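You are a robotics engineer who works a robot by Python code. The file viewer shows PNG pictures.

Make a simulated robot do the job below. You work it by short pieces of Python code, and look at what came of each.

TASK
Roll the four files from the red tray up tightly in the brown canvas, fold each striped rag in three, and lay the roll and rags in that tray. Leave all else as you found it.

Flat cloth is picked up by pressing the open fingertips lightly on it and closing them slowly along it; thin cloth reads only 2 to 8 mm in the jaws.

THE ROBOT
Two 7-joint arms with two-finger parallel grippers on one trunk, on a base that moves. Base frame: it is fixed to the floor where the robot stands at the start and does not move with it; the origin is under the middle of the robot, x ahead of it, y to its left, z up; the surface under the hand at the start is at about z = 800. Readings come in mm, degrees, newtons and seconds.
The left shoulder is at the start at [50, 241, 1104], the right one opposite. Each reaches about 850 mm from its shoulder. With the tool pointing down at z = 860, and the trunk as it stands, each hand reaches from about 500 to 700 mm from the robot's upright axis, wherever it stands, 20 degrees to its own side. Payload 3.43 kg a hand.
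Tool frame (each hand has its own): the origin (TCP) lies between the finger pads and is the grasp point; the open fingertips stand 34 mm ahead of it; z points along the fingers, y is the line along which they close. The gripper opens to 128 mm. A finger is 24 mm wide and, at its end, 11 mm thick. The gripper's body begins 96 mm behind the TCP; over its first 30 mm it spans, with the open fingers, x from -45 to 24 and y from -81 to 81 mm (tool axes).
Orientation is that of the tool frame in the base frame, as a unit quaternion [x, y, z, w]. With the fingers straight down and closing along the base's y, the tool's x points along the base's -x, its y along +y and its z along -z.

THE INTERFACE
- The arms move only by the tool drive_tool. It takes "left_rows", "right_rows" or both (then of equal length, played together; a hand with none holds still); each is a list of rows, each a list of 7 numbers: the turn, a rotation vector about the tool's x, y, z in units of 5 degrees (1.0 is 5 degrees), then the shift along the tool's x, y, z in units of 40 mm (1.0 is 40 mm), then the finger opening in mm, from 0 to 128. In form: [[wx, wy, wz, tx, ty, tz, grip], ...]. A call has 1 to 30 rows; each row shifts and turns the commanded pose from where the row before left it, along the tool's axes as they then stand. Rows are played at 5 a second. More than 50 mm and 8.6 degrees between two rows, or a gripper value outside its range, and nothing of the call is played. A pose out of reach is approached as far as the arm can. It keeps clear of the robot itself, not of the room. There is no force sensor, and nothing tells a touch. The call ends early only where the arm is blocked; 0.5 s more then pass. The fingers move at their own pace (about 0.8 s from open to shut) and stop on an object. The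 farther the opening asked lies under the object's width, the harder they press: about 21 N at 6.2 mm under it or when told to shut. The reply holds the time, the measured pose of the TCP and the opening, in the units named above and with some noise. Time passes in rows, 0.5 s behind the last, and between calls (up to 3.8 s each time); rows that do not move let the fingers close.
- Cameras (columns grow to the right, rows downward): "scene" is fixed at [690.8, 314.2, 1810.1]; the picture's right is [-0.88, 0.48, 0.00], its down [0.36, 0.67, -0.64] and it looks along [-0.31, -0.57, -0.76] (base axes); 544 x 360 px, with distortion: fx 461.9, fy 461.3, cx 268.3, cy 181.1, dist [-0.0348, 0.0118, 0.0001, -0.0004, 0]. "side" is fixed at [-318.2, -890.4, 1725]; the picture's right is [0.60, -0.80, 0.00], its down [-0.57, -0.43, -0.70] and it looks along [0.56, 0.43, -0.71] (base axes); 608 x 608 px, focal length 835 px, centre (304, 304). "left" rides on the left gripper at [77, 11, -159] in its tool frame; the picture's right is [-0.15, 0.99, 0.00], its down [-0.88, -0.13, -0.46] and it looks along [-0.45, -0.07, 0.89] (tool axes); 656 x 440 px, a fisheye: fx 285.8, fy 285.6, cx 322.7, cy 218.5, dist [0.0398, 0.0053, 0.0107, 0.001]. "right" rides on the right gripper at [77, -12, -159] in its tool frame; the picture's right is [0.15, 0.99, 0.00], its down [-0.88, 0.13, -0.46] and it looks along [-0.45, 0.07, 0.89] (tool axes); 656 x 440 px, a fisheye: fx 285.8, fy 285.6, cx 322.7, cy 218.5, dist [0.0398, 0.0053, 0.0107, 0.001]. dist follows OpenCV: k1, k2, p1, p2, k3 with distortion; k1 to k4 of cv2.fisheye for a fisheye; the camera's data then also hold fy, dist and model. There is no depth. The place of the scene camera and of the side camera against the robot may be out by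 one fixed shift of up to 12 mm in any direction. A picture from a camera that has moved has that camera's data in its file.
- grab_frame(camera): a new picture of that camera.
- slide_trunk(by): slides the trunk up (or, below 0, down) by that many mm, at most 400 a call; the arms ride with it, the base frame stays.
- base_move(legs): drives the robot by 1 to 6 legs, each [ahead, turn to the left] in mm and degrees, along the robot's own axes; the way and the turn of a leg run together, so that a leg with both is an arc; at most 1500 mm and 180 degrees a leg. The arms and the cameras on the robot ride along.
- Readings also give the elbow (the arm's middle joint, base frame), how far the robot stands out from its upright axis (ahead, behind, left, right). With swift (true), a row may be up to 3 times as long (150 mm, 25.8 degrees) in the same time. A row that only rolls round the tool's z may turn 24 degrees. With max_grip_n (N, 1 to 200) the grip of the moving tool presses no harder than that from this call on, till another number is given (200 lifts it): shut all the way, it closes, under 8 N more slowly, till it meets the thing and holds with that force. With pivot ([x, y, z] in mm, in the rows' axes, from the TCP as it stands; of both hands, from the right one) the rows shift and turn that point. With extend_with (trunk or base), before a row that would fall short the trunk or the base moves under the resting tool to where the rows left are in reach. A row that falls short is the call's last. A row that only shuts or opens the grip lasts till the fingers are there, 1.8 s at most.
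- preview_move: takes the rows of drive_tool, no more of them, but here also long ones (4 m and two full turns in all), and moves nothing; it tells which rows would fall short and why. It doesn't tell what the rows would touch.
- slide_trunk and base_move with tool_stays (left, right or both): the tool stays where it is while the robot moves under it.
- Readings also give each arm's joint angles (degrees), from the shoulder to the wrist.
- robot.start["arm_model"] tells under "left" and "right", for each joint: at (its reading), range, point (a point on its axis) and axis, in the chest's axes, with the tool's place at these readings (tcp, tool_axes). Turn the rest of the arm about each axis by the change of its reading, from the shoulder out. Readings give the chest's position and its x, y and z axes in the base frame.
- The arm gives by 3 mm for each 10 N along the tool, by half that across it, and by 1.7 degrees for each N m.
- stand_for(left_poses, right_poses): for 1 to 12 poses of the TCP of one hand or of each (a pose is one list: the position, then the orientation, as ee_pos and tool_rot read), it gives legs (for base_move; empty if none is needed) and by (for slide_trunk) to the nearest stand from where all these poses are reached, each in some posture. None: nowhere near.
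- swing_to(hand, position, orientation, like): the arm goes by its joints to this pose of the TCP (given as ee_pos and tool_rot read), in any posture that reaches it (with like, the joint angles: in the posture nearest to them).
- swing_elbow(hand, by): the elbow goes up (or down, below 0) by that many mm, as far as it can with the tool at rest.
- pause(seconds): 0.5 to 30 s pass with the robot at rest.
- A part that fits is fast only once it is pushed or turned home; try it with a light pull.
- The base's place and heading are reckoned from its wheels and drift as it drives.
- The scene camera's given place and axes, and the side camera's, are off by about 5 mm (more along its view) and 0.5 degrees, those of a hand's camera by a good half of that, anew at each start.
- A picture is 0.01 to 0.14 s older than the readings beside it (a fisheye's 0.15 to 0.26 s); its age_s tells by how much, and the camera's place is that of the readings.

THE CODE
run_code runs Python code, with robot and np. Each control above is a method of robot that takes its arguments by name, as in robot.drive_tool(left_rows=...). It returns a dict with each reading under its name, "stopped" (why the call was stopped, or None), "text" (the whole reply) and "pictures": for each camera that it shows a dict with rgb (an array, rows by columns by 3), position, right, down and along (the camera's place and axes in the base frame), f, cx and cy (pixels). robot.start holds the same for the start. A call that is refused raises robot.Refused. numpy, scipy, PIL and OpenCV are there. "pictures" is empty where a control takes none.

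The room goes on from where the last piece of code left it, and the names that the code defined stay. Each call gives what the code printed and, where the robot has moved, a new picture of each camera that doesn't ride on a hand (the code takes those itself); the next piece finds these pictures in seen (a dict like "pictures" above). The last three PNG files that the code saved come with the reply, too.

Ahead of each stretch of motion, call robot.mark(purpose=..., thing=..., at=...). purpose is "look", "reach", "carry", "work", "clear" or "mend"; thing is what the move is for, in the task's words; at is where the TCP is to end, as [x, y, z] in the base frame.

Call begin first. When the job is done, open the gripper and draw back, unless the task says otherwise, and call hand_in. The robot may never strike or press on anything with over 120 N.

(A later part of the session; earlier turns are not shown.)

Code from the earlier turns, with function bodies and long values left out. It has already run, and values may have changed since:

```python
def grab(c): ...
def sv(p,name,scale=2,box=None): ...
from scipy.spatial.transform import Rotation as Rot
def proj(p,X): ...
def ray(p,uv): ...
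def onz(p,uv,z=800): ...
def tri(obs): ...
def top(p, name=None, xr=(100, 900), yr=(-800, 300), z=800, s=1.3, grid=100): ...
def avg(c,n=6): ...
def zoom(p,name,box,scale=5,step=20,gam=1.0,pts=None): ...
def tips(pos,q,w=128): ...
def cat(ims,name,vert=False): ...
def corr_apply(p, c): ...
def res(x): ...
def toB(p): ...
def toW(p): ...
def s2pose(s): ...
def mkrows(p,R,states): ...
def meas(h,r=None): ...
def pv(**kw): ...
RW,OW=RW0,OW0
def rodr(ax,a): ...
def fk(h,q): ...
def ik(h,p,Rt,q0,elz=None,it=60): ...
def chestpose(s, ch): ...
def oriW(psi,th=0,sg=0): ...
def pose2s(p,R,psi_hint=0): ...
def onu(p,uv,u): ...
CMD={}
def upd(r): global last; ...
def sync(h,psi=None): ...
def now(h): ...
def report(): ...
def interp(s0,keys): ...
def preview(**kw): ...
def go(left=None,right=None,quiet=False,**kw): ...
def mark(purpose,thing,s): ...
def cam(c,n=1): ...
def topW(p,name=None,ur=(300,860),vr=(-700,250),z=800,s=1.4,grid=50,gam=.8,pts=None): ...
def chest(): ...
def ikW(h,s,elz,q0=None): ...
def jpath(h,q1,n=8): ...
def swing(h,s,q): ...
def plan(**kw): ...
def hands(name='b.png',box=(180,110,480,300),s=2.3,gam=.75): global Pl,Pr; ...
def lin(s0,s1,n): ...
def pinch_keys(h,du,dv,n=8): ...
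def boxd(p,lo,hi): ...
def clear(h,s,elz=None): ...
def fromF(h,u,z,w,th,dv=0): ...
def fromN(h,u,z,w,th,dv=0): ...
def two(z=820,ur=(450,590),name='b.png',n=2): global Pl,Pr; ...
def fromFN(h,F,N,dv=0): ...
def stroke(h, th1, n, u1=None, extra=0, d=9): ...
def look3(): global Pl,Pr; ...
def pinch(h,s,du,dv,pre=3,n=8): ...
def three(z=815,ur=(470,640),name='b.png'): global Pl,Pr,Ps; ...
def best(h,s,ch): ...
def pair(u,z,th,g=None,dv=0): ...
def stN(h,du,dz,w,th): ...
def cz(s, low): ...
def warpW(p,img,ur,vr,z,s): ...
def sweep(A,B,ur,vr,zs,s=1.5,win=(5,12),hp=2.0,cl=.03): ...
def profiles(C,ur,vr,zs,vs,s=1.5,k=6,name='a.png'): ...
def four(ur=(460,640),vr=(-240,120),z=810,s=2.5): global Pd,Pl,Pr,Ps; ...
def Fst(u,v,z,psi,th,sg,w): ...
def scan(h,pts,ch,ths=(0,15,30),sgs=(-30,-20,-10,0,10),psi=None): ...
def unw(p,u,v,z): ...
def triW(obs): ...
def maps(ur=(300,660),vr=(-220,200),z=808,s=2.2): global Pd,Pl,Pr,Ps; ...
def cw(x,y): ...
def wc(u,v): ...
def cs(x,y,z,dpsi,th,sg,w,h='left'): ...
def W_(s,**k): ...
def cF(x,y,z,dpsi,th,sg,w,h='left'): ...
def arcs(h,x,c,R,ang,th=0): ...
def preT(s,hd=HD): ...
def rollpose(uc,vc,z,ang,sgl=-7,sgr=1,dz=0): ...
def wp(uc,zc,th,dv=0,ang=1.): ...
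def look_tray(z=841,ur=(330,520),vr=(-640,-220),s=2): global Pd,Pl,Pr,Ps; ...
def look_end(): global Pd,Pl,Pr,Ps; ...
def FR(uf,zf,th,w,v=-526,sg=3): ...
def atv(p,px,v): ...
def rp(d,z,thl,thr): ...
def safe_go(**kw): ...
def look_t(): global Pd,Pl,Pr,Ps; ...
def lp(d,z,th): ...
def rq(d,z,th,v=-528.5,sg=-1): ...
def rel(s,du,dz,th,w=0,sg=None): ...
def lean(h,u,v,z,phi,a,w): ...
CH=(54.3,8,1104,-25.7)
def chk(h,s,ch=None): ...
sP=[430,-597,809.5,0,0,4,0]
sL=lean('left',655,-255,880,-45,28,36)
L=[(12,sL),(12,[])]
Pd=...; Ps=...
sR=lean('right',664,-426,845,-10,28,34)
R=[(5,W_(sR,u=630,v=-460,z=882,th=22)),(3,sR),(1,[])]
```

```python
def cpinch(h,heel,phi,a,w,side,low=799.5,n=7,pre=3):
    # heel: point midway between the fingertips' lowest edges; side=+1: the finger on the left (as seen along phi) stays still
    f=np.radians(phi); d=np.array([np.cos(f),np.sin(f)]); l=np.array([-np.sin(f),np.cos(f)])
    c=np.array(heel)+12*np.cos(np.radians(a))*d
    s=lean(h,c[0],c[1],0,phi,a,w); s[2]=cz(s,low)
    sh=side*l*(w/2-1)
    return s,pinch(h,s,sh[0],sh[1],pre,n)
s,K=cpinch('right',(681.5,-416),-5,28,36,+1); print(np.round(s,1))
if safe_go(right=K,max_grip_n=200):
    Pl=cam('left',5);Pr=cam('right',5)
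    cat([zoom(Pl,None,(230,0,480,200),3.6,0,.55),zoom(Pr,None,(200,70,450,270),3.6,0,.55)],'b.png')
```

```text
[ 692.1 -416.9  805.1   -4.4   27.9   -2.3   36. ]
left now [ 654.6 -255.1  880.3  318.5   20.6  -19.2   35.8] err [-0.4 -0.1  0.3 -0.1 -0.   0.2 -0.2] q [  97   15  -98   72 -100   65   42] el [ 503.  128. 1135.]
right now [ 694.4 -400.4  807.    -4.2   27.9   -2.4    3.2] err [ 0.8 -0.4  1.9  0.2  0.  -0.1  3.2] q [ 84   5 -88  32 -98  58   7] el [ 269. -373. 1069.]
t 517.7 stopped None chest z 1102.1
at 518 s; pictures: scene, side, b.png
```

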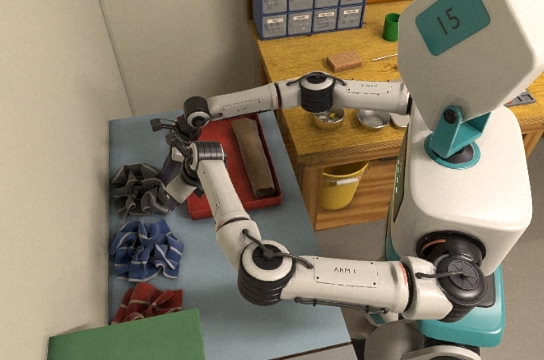

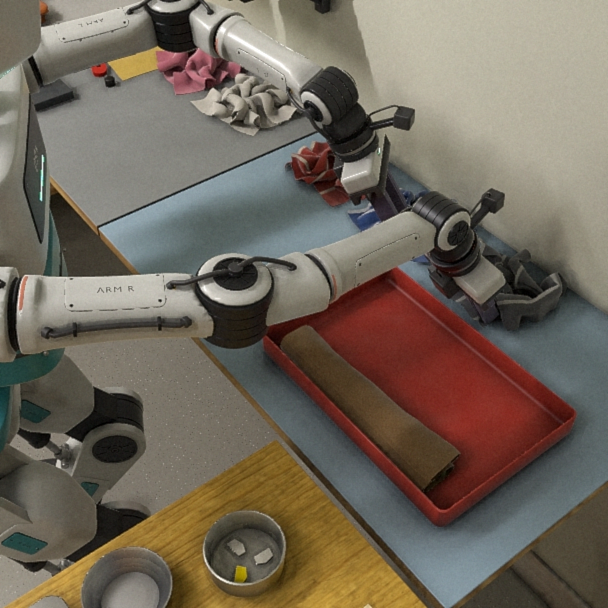

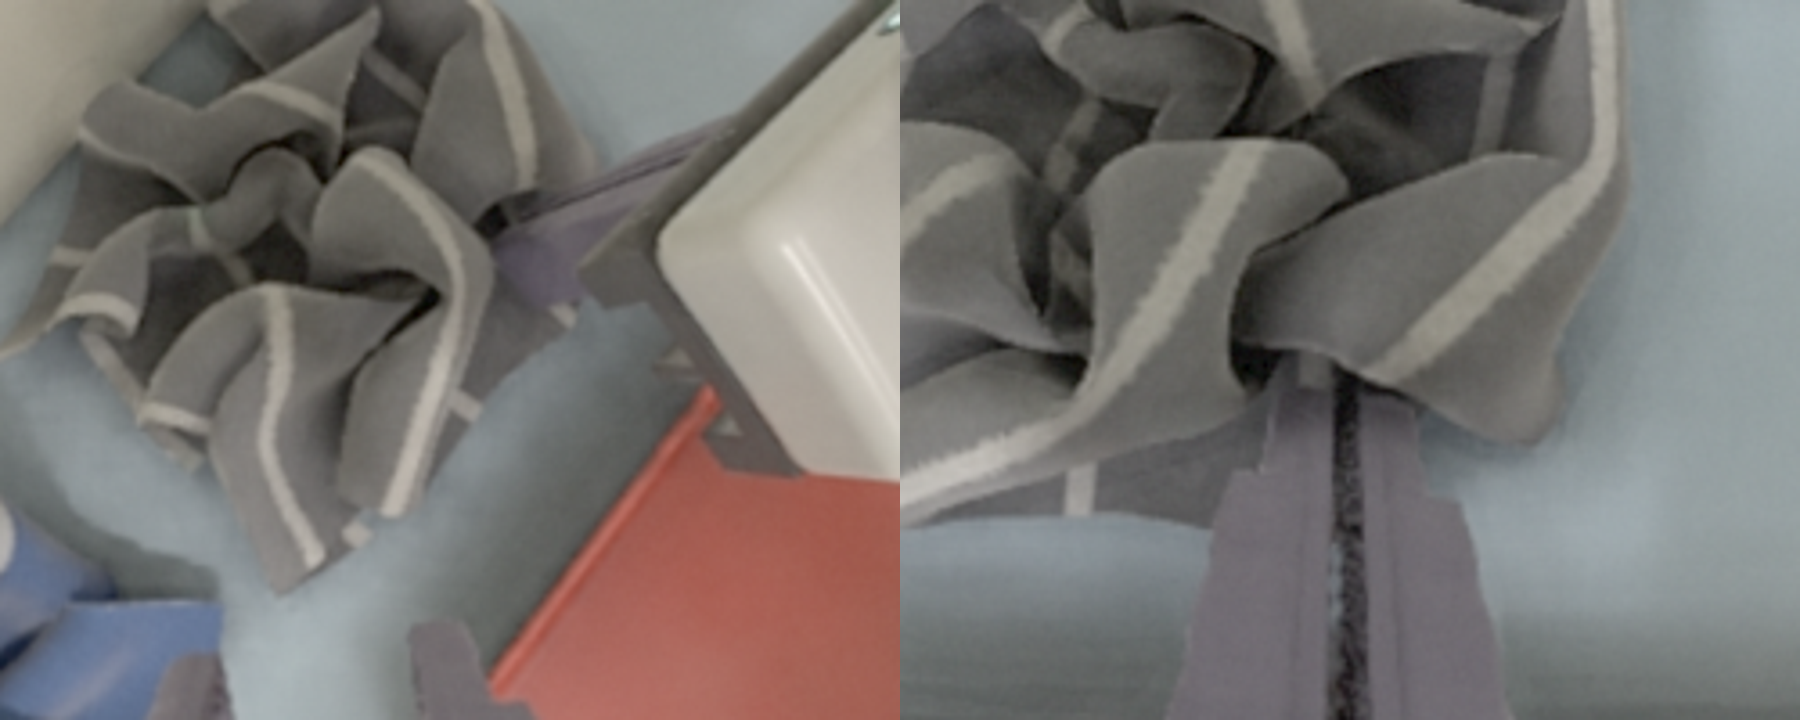

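```python
s0=list(CMD['right'])
s1=lean('right',655,-545,872,-18,36,0); print(chk('right',s1))
mark('work','grey striped rag, draw out its near edge',s1)
R=[(2,W_(s0,dz=8,du=-8,dv=-10)),(4,lean('right',668,-480,840,-12,32,0)),(4,s1),(2,[])]
if safe_go(right=R):
    Pl=cam('left',5);Pr=cam('right',5)
    cat([zoom(Pl,None,(180,0,500,240),3,0,.55),topW(Pr,None,ur=(620,850),vr=(-560,-240),z=802,s=2.8,grid=20,gam=.55)],'b.png')
```

```text
(46, 0.0, 4, -20, [85, 25, -82, 48, -107, 57, 17])
left now [ 654.9 -255.1  880.1  318.5   20.6  -19.3   35.8] err [-0.1 -0.1  0.1 -0.1 -0.   0.1 -0.2] q [  97   15  -98   72 -100   65   42] el [ 503.  128. 1135.]
right now [ 656.  -544.6  872.6  -14.7   34.6  -10.4    2.2] err [ 1.   0.4  0.6  0.  -0.1  0.   2.2] q [  88   25  -88   47 -103   55   18] el [ 207. -458. 1093.]
t 520.3 stopped None chest z 1102.1
at 520 s; pictures: scene, side, b.png
```

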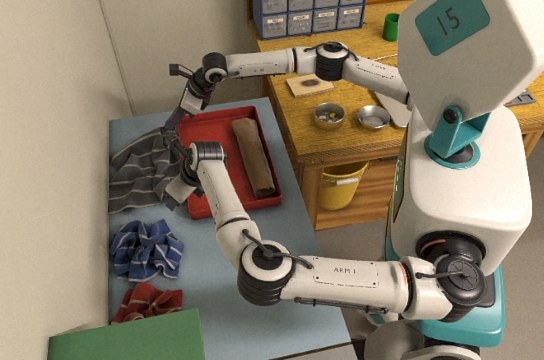

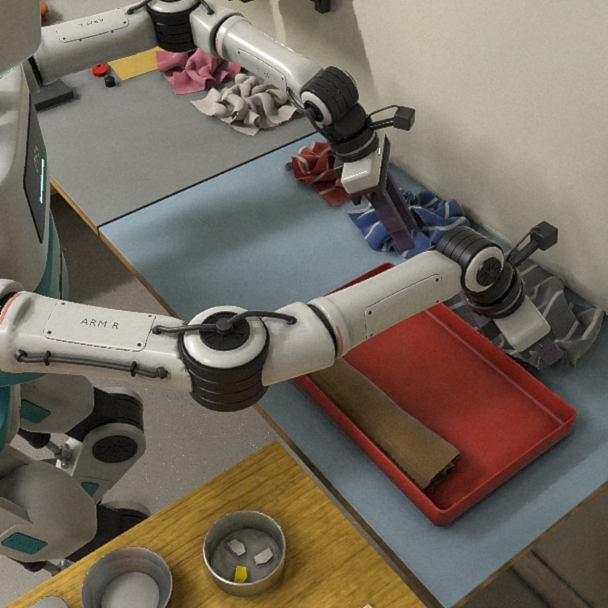

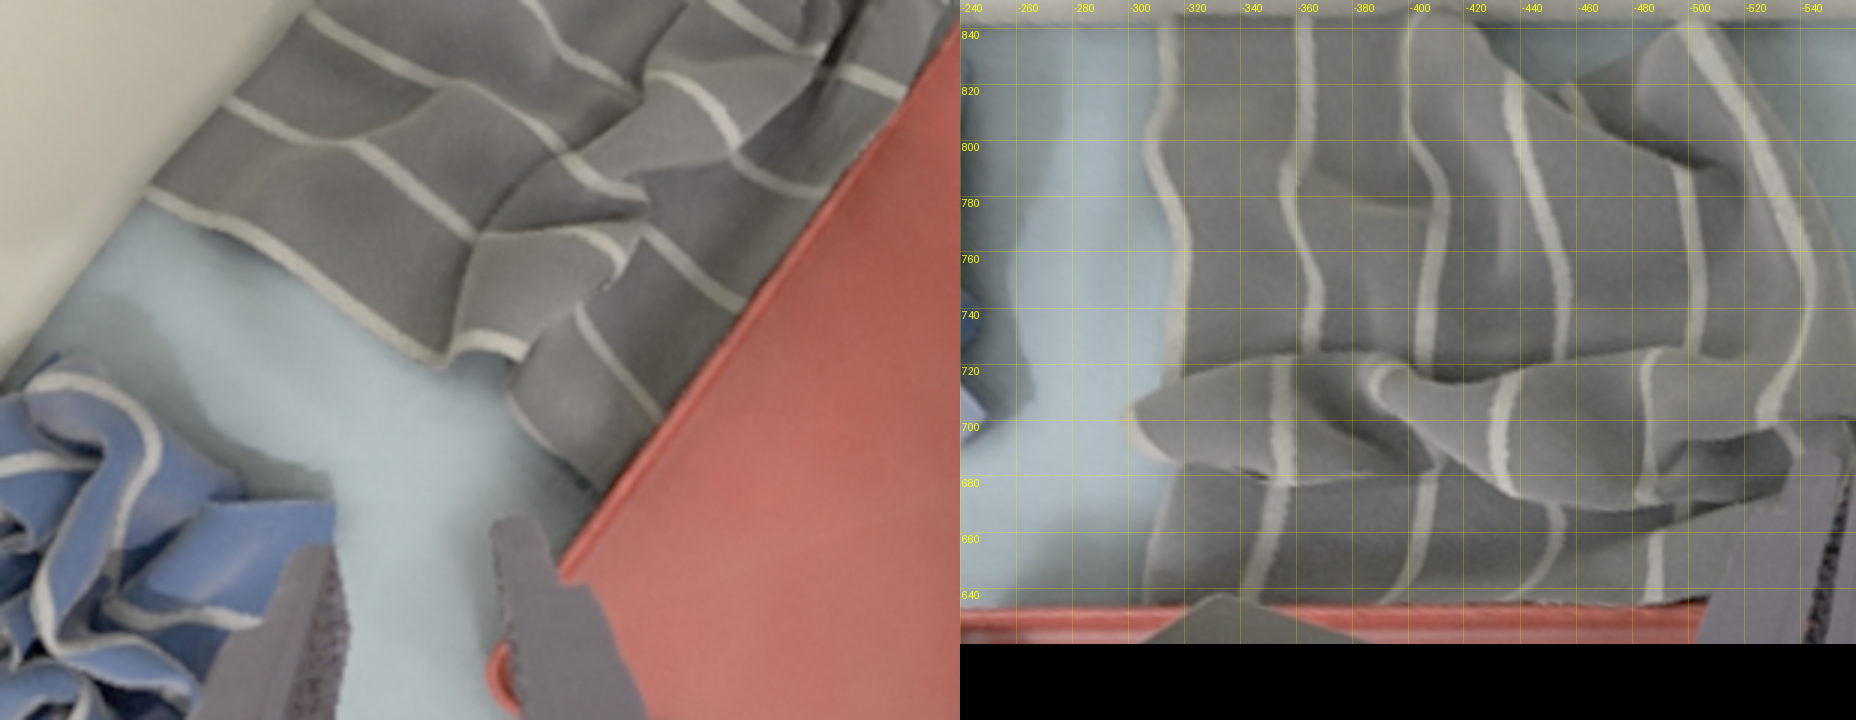

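```python
def mp(p,u,v,z=802): return proj(p,toB(np.array([[u,v,z]],float)))[0]
for n,a,b in [('pleat top',(180+470/3,338/3),(702,-299)),('pleat near lip',(180+523/3,358/3),(685,-316)),('stripe5 lip',(180+620/3,268/3),(677,-354)),('edge bend',(180+512/3,395/3),(668,-313))]:
    X,e=tri([(Pl,a),(Pr,mp(Pr,*b))]); print(n,toW(X).round(),e)
print(toW(Pl['position']).round(),toW(Pr['position']).round())
cat([topW(p,None,ur=(600,780),vr=(-420,-260),z=802,s=5,grid=20,gam=.55) for p in(Pl,Pr)],'b.png',False)
for phi,a in ((-10,26),(-10,30),(-20,24),(-20,28),(-30,22)): print(phi,a,chk('left',lean('left',664,-332,805,phi,a,36))[:3])
```

```text
pleat top [ 692. -324.  832.] [0.1, 0.1]
pleat near lip [ 678. -331.  822.] [1.2, 1.2]
stripe5 lip [ 669. -372.  832.] [0.2, 0.2]
edge bend [ 670. -321.  813.] [4.0, 4.0]
[ 628. -247. 1085.] [ 611. -519. 1072.]
-10 26 (-15, 8.0, 2)
-10 30 (-6, 0.4, 2)
-20 24 (-8, 2.5, 3)
-20 28 (7, 0.0, 2)
-30 22 (-2, 1.5, 2)
at 520 s; pictures: b.png
```

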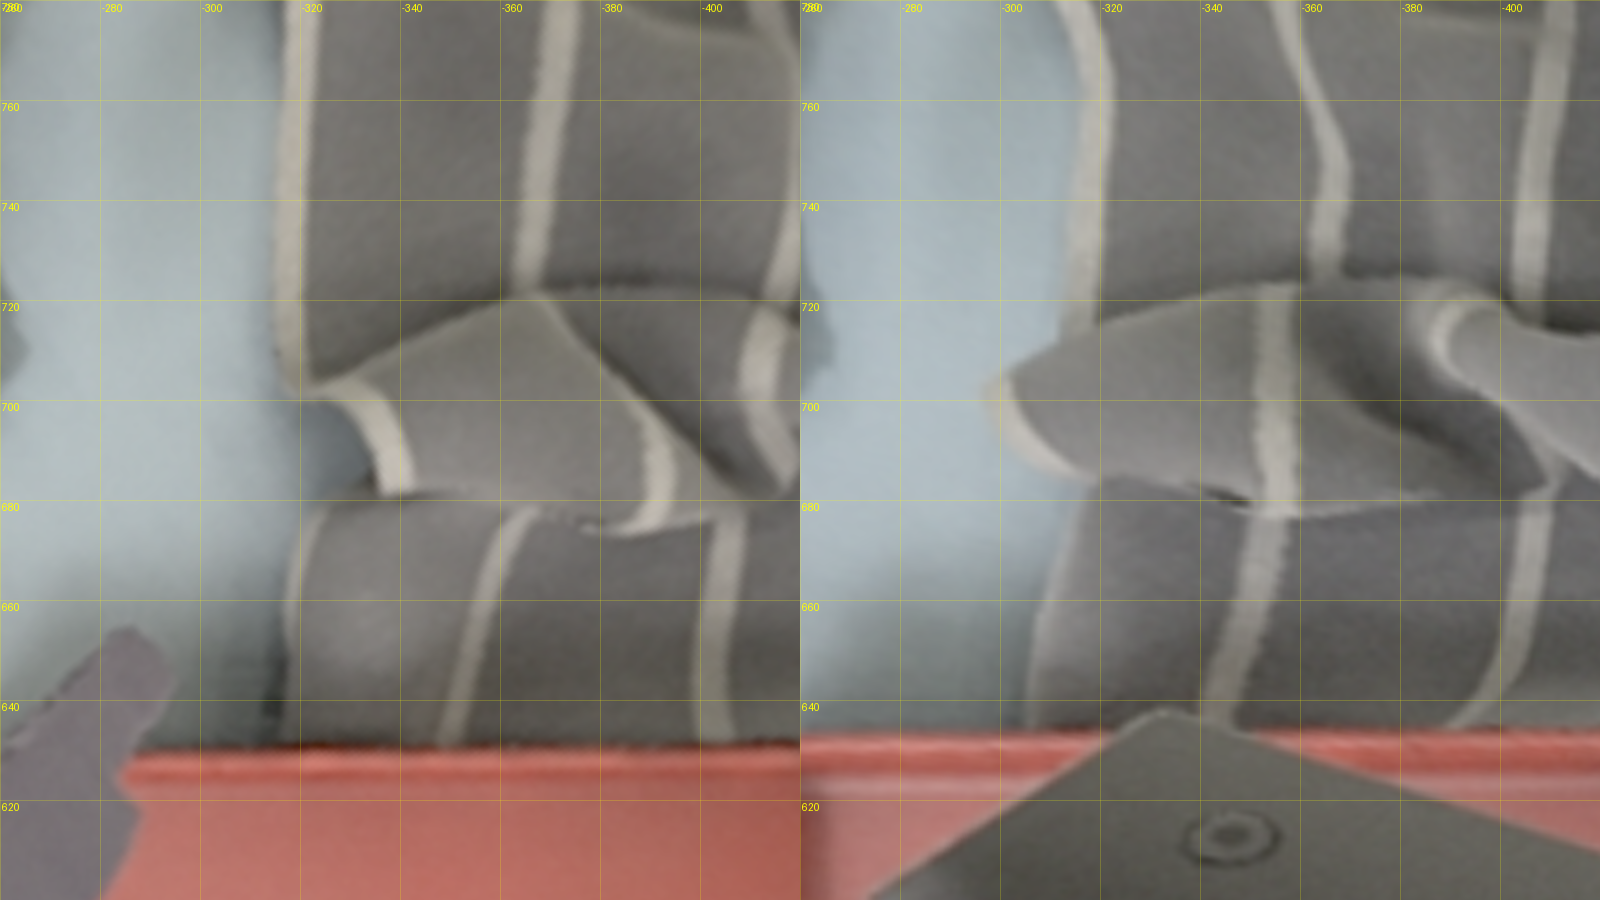

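```python
s=lean('left',689,-337,819,-55,33,56); print(np.round(s),chk('left',s))
up=lean('left',678,-321,850,-55,33,56)
mark('reach','grey striped rag, pleat at its left edge',s)
L=[(4,up),(3,s),(1,[])]+lin(s,W_(s,w=0),4)+[(2,[])]
if safe_go(left=L,max_grip_n=200):
    Pl=cam('left',4);Pr=cam('right',4)
    cat([zoom(Pl,None,(180,40,500,280),3,0,.55),topW(Pr,None,ur=(620,850),vr=(-560,-240),z=802,s=2.8,grid=20,gam=.55)],'b.png')
```

```text
[ 689. -337.  819.  310.   20.  -26.   56.] (23, 0.0, 2, -20, [87, 0, -98, 42, -95, 50, 17])
left now [ 689.3 -337.   819.2  309.9   20.5  -26.4    8. ] err [ 0.3 -0.   0.2  0.1  0.   0.1  8. ] q [ 86   0 -95  42 -98  52  16] el [ 473.   51. 1079.]
right now [ 656.  -544.2  872.3  -14.6   34.6  -10.4    2.2] err [ 1.   0.8  0.3  0.1 -0.1  0.1  2.2] q [  88   25  -88   47 -103   55   18] el [ 207. -458. 1093.]
t 529.4 stopped None chest z 1102.1
at 530 s; pictures: scene, side, b.png
```

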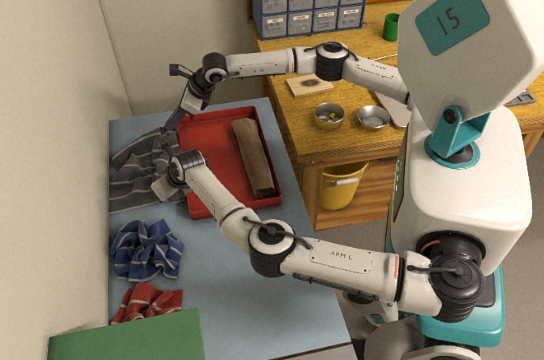

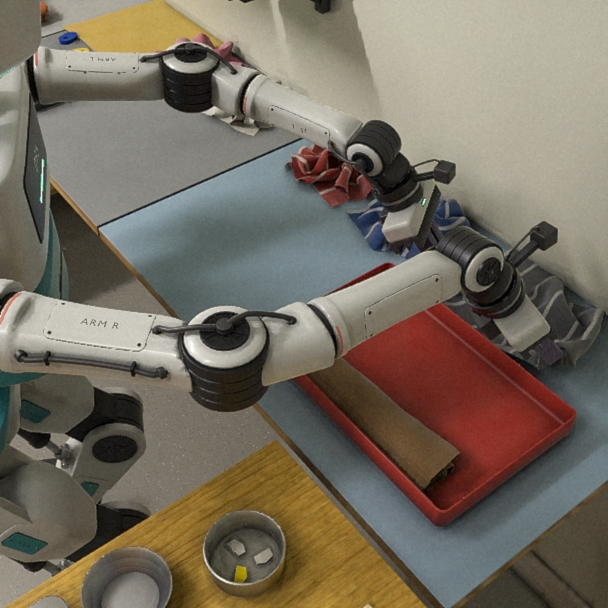

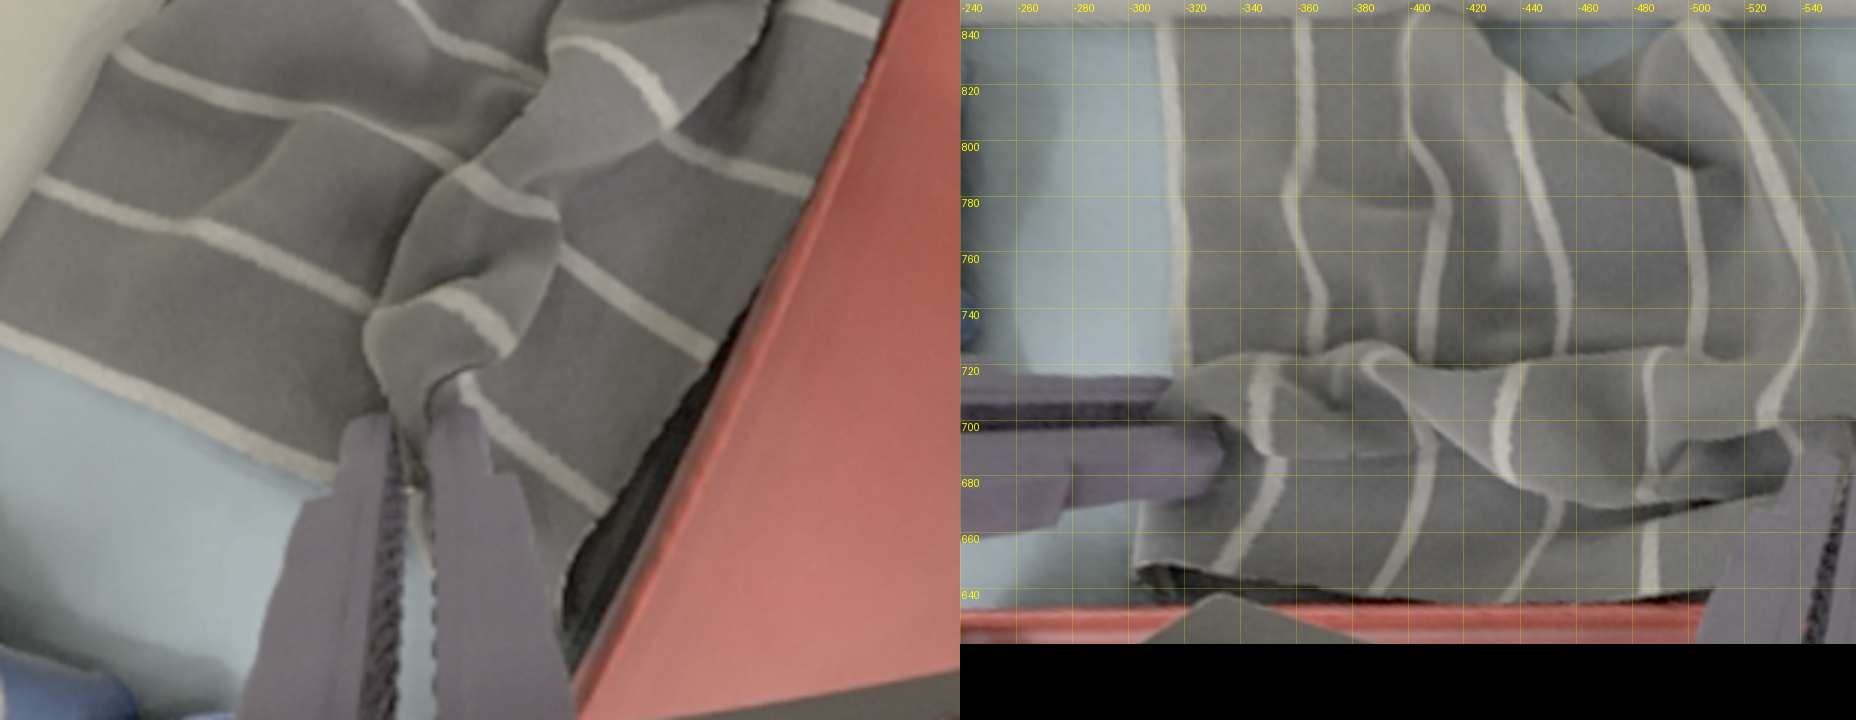

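```python
sl=lean('left',572,-308,814,-45,20,0); sr=lean('right',535,-548,850,-15,22,0); print(chk('left',sl),chk('right',sr))
mark('carry','grey striped rag, near edge into the tray',sl)
L=[(3,lean('left',680,-328,872,-53,32,0)),(3,lean('left',620,-315,895,-50,27,0)),(3,lean('left',562,-308,862,-47,22,0)),(3,sl),(2,W_(sl,w=40)),(1,[]),(3,lean('left',545,-300,860,-35,16,38)),(2,[])]
R=[(3,lean('right',645,-546,895,-18,35,0)),(3,lean('right',590,-547,900,-17,29,0)),(3,lean('right',540,-548,872,-15,23,0)),(3,sr),(8,[])]
if safe_go(left=L,right=R):
    Pl=cam('left',4);Pr=cam('right',4)
    cat([topW(p,None,ur=(440,760),vr=(-600,-240),z=808,s=2.3,grid=20,gam=.55) for p in(Pl,Pr)],'b.png',False)
```

```text
(24, 0.0, 2, -20, [86, 1, -91, 63, -107, 73, 46]) (46, 0.0, 3, 20, [95, 40, -101, 67, -90, 64, 18])
left now [ 545.1 -299.6  860.2  326.1   13.5   -9.1   38.2] err [ 0.1  0.4  0.2  0.1  0.3 -0.   0.2] q [ 96  -2 -97  64 -95  78  58] el [ 468.   44. 1134.]
right now [ 535.8 -547.7  850.8  -13.6   21.2   -5.7    2.2] err [ 0.8  0.3  0.8  0.3 -0.1 -0.2  2.2] q [ 90  40 -90  67 -97  69  17] el [ 138. -507. 1102.]
t 535.8 stopped None chest z 1102.4
at 536 s; pictures: scene, side, b.png
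```

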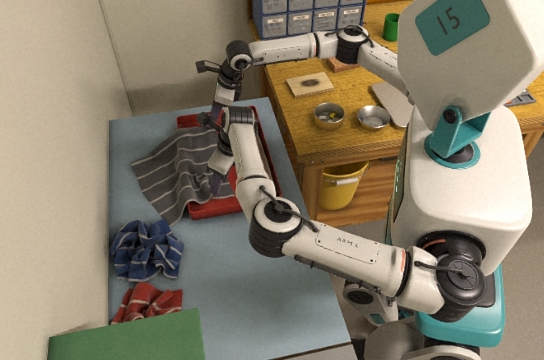

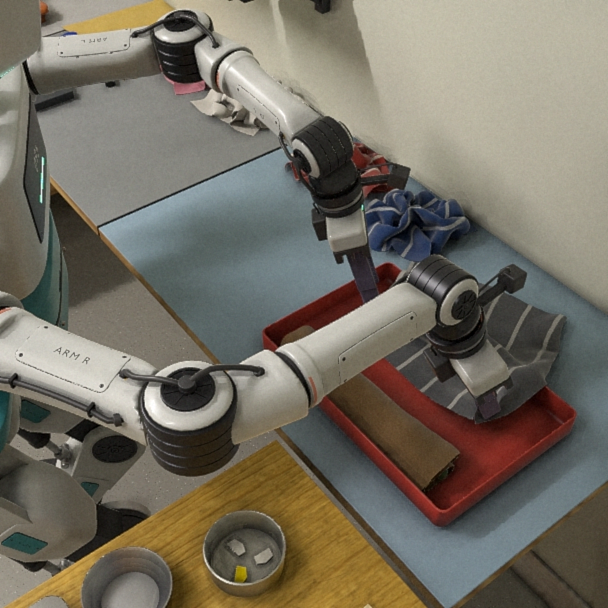

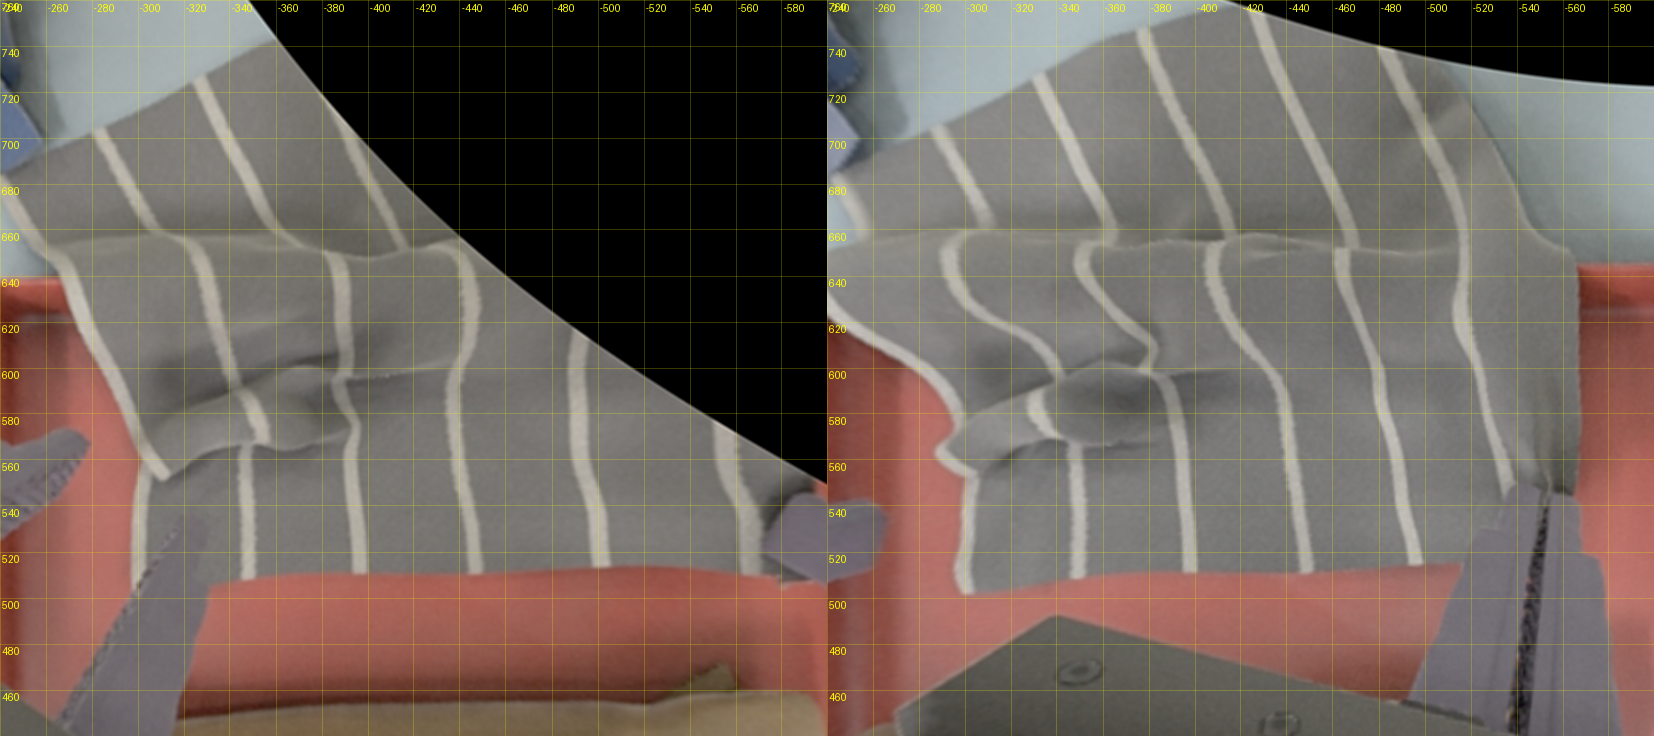

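```python
for phi,a in ((-8,14),(-8,20),(-14,18)): print(phi,a,chk('left',lean('left',522,-335,808,phi,a,0)))
s,K=cpinch('left',(513,-320),-10,18,36,-1,low=804.3); print(np.round(s,1))
mark('reach','grey striped rag, near-left corner',s)
if safe_go(left=K,max_grip_n=200):
    Pl=cam('left',4);Pr=cam('right',4)
    cat([topW(p,None,ur=(440,760),vr=(-600,-240),z=808,s=2.3,grid=20,gam=.55) for p in(Pl,Pr)],'b.png',False)
```

```text
-8 14 (4, 0.0, 2, -20, [86, -19, -91, 39, -107, 84, 77])
-8 20 (6, 0.0, 2, -20, [86, -17, -94, 48, -111, 84, 85])
-14 18 (8, 0.0, 2, -20, [86, -15, -93, 49, -109, 82, 78])
[ 524.2 -322.   808.   350.5   17.7   -3.1   36. ]
stretched 1.2
stretched 1.2
left now [ 521.1 -337.7  809.1  350.3   17.9   -3.2    3.2] err [-0.2  1.1  1.1 -0.2  0.2 -0.1  3.2] q [  85  -18  -90   46 -113   84   80] el [ 414.  -24. 1079.]
right now [ 535.7 -547.6  851.   -13.7   21.3   -5.7    2.2] err [ 0.7  0.4  1.   0.3 -0.1 -0.2  2.2] q [ 90  40 -90  67 -97  69  17] el [ 138. -507. 1103.]
t 540.6 stopped None chest z 1105.3
at 541 s; pictures: scene, side, b.png
```

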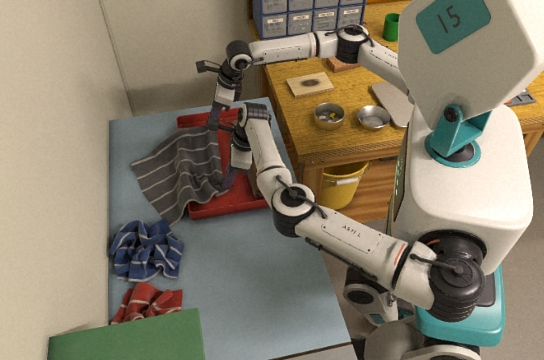

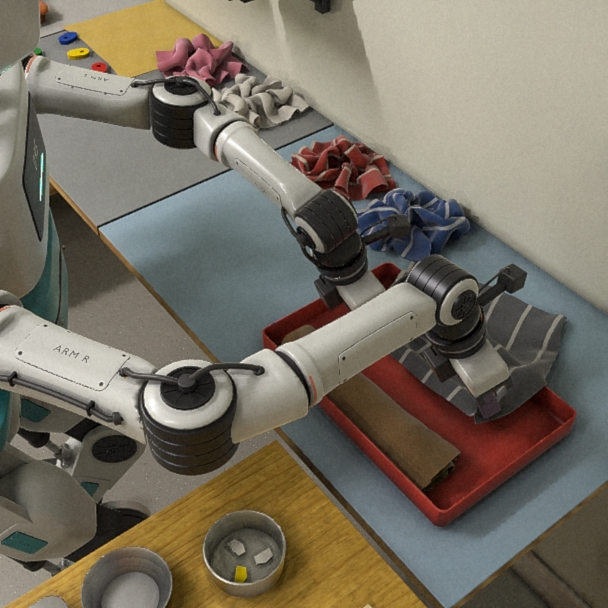

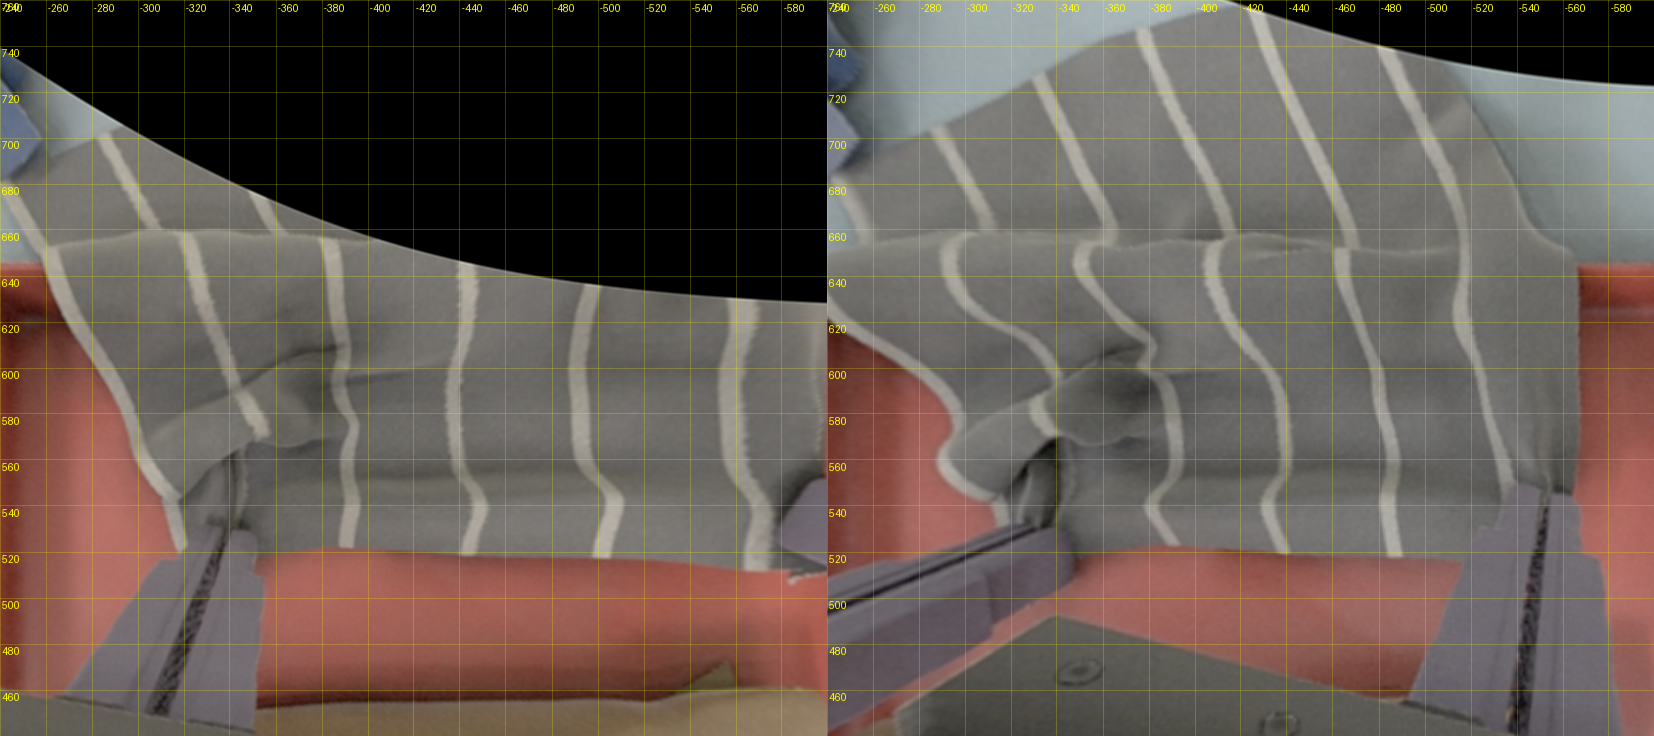

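```python
CH=(54.3,8,1104,-25.7)
for p in [(580,1065),(495,985),(605,905),(505,815)]:
    print(p,'L',[(phi,a,chk('left',lean('left',p[0],-324,p[1],phi,a,0))[0]) for phi in(-20,-35) for a in (15,25,35,45)])
    print(p,'R',[(phi,a,chk('right',lean('right',p[0],-537,p[1],phi,a,0))[0]) for phi in(-10,-25) for a in (15,25,35,45)])
```

```text
(580, 1065) L [(-20, 15, -24), (-20, 25, 1), (-20, 35, 11), (-20, 45, 16), (-35, 15, -21), (-35, 25, 10), (-35, 35, 20), (-35, 45, 26)]
(580, 1065) R [(-10, 15, -24), (-10, 25, 19), (-10, 35, 35), (-10, 45, 51), (-25, 15, -30), (-25, 25, 18), (-25, 35, 31), (-25, 45, 43)]
(495, 985) L [(-20, 15, 8), (-20, 25, 12), (-20, 35, 14), (-20, 45, 14), (-35, 15, 12), (-35, 25, 18), (-35, 35, 21), (-35, 45, 23)]
(495, 985) R [(-10, 15, 24), (-10, 25, 37), (-10, 35, 48), (-10, 45, 43), (-25, 15, 23), (-25, 25, 34), (-25, 35, 44), (-25, 45, 39)]
(605, 905) L [(-20, 15, 1), (-20, 25, 14), (-20, 35, 18), (-20, 45, 20), (-35, 15, 8), (-35, 25, 20), (-35, 35, 26), (-35, 45, 29)]
(605, 905) R [(-10, 15, -10), (-10, 25, 45), (-10, 35, 52), (-10, 45, 54), (-25, 15, -10), (-25, 25, 43), (-25, 35, 53), (-25, 45, 45)]
(505, 815) L [(-20, 15, 11), (-20, 25, 14), (-20, 35, 15), (-20, 45, 14), (-35, 15, 15), (-35, 25, 20), (-35, 35, 23), (-35, 45, 22)]
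(505, 815) R [(-10, 15, 41), (-10, 25, 53), (-10, 35, 53), (-10, 45, 43), (-25, 15, 41), (-25, 25, 50), (-25, 35, 44), (-25, 45, 27)]
at 541 s; pictures: none, as the robot has not moved
```

```python
VL,VR=-324.,-537.
def pair(u,z,a,vl=None,vr=None,dl=(0,0),dr=(0,0),w=0,pl=-30,pr=-15):
    return (lean('left',u+dl[0],VL if vl is None else vl,z+dl[1],pl,a,w),lean('right',u+dr[0],VR if vr is None else vr,z+dr[1],pr,a,w))
def run2(K,hold=2,**kw):
    L=[(n,k[0]) for n,k in K]+([(hold,[])] if hold else []); R=[(n,k[1]) for n,k in K]+([(hold,[])] if hold else [])
    return safe_go(left=L,right=R,**kw)
def look_r(z=808,ur=(440,720)):
    global Pd,Ps,Pl,Pr
    Pd=cam('side',6);Ps=cam('scene',6);Pl=cam('left',3);Pr=cam('right',3)
    cat([zoom(Pd,None,(330,130,600,480),2.5,0,.55),zoom(Ps,None,(125,55,295,240),4.7,0,.55)],'a.png')
    cat([topW(p,None,ur=ur,vr=(-640,-220),z=z,s=2,grid=20,gam=.55) for p in(Pl,Pr)],'b.png',False)
K=[(3,(lean('left',526,-334,850,-16,20,0),lean('right',536,-545,872,-15,23,0))),(4,pair(550,960,27,-328,-540)),(4,pair(582,1062,33))]
mark('work','grey striped rag, hang it straight',K[-1][1][1])
if run2(K,3): look_r(841)
```

```text
left now [ 582.  -322.9 1062.8  334.5   29.5  -15.7    3.2] err [-0.   1.1  0.8  0.3  0.1  0.1  3.2] q [ 108   -4  -80   60 -108   90   59] el [ 448.   38. 1202.]
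right now [ 582.6 -536.1 1062.6  -12.5   32.3   -8.1    2.2] err [0.6 0.9 0.6 0.1 0.2 0.  2.2] q [106  34 -82  59 -96  79  15] el [ 159. -483. 1181.]
t 543.5 stopped None chest z 1105.3
at 544 s; pictures: scene, side, a.png, b.png
```

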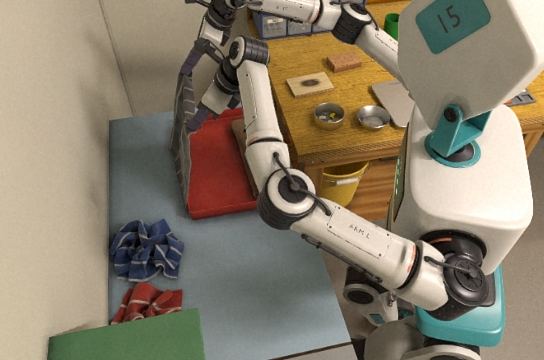

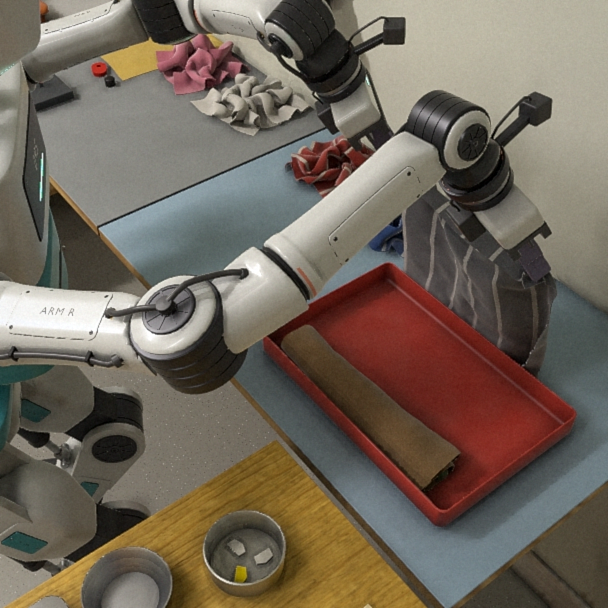

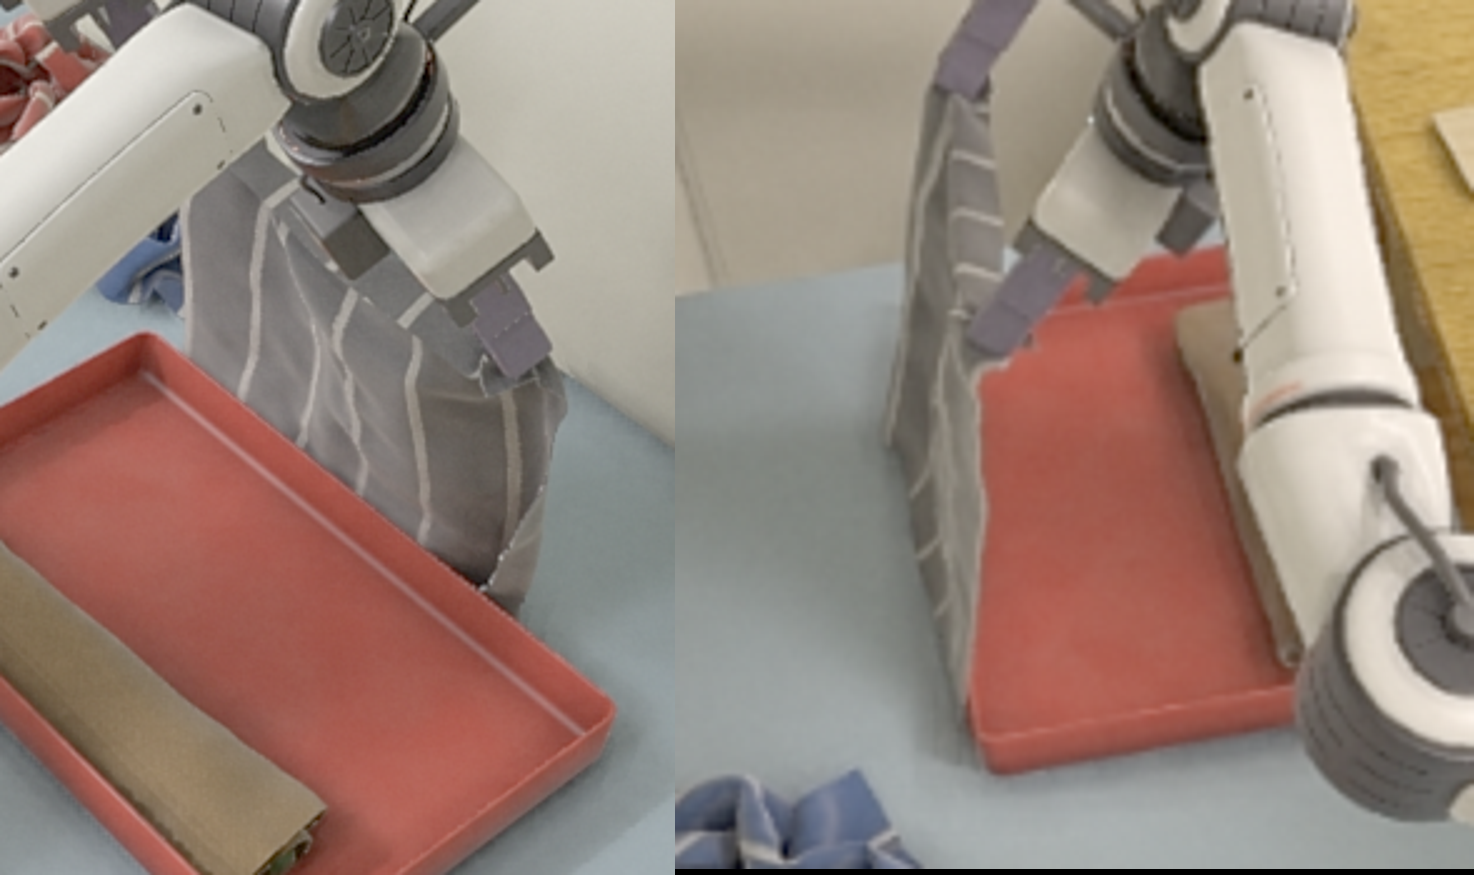

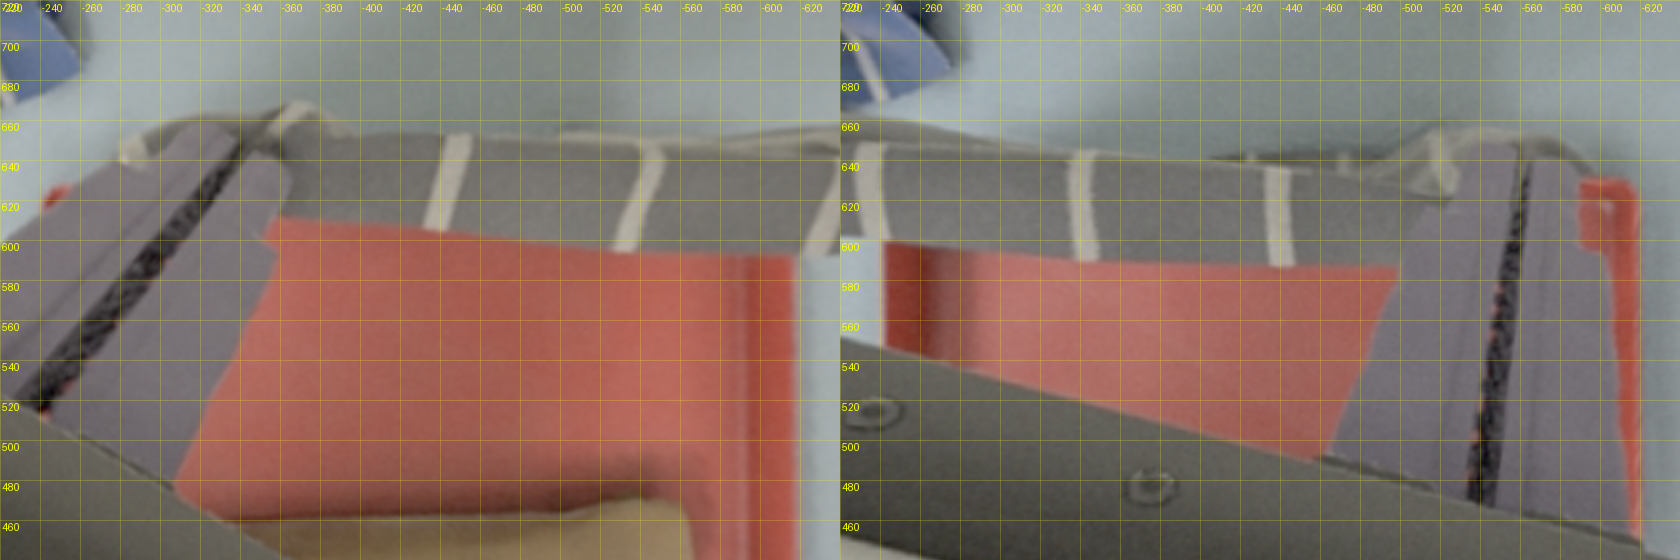

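```python
K=[(4,pair(588,1112,36,-323,-538))]
if run2(K,5):
    Pd=cam('side',10);Ps=cam('scene',10)
    cat([zoom(Pd,None,(370,110,590,400),3.3,20,.55),zoom(Ps,None,(140,30,260,230),4.8,20,.55)],'a.png')
```

```text
left now [ 587.8 -321.6 1112.2  334.9   32.   -16.9    3.2] err [-0.2  1.4  0.2 -0.1 -0.2  0.2  3.2] q [ 112   -5  -78   56 -107   91   56] el [ 438.   38. 1224.]
right now [ 588.7 -537.  1112.1  -11.9   35.    -8.8    2.2] err [ 0.7  1.   0.1  0.3 -0.1 -0.1  2.2] q [110  31 -81  54 -96  80  13] el [ 165. -472. 1202.]
t 545.5 stopped None chest z 1105.3
at 547 s; pictures: scene, side, a.png
```

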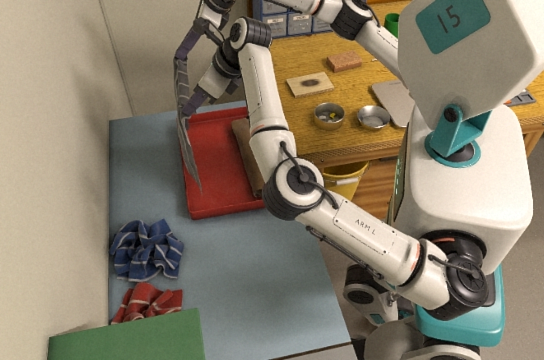

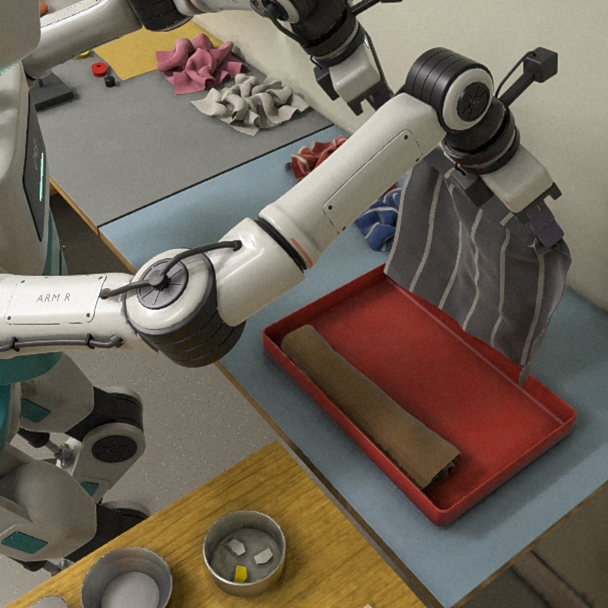

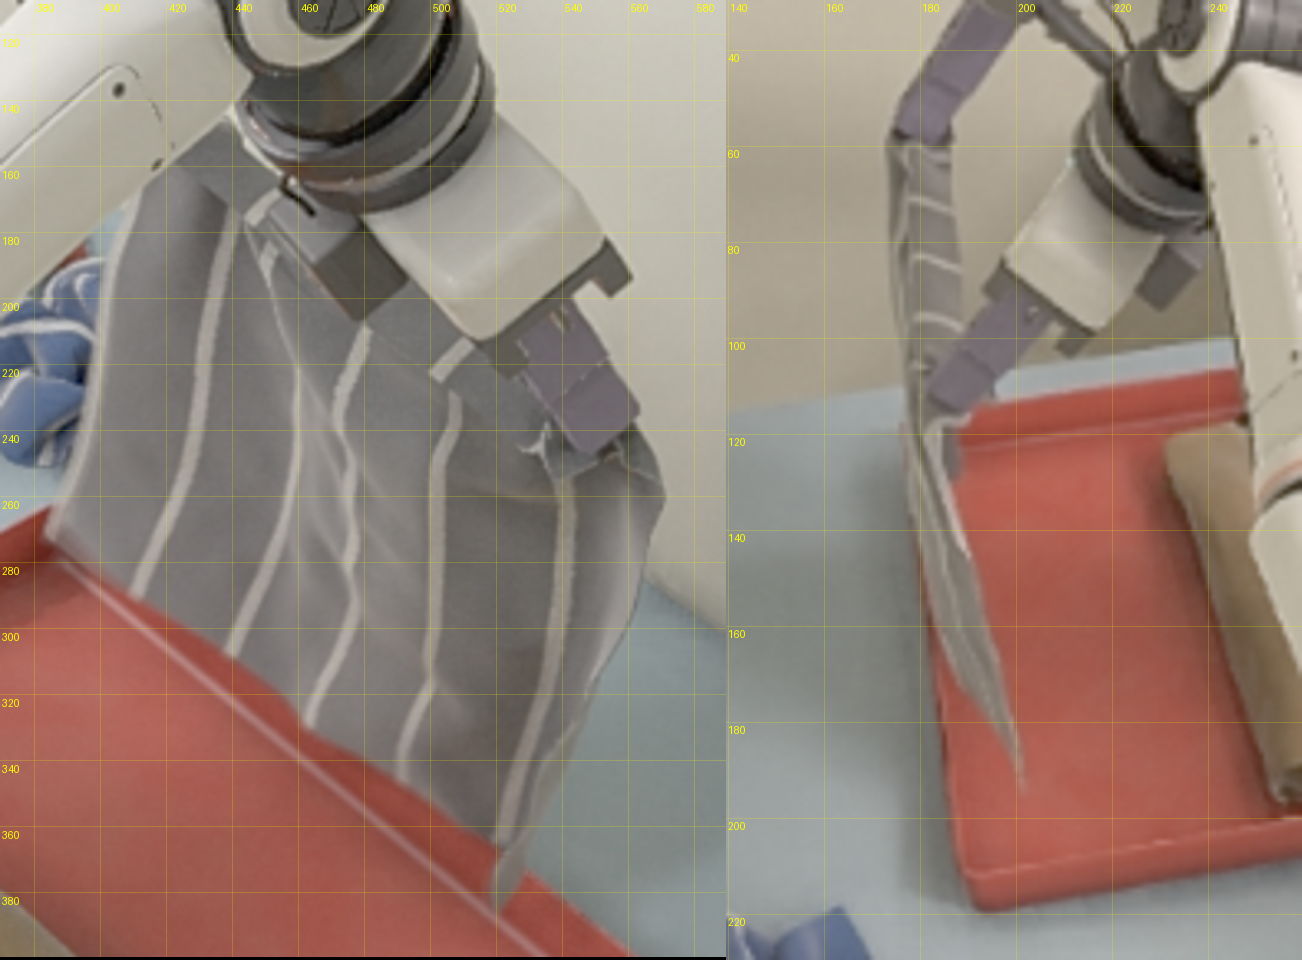

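```python
Pd=cam('side',6);Ps=cam('scene',6)
cat([zoom(Pd,None,(370,200,590,400),4.2,20,.55),zoom(Ps,None,(160,90,230,210),7,10,.55)],'a.png')
for n,a,b in [('bottom left',(384,272),(201.5,194)),('bottom right',(519,385),(189,128.5))]:
    X,e=tri([(Pd,a),(Ps,b)]); print(n,toW(X).round(),e)
def atu(p,px,u):
    a=toW(onz(p,px,800)); b=toW(onz(p,px,900)); return (a+(b-a)*(u-a[0])/(b[0]-a[0])).round()
for px in [(411,291),(440,309),(463,330),(491,348),(522,365)]: print(px,atu(Pd,px,595))
```

```text
bottom left [ 588. -279.  863.] [1.0, 1.0]
bottom right [ 595. -547.  851.] [0.4, 0.4]
(411, 291) [ 595. -331.  859.]
(440, 309) [ 595. -391.  869.]
(463, 330) [ 595. -438.  866.]
(491, 348) [ 595. -490.  874.]
(522, 365) [ 595. -543.  888.]
at 547 s; pictures: a.png
```

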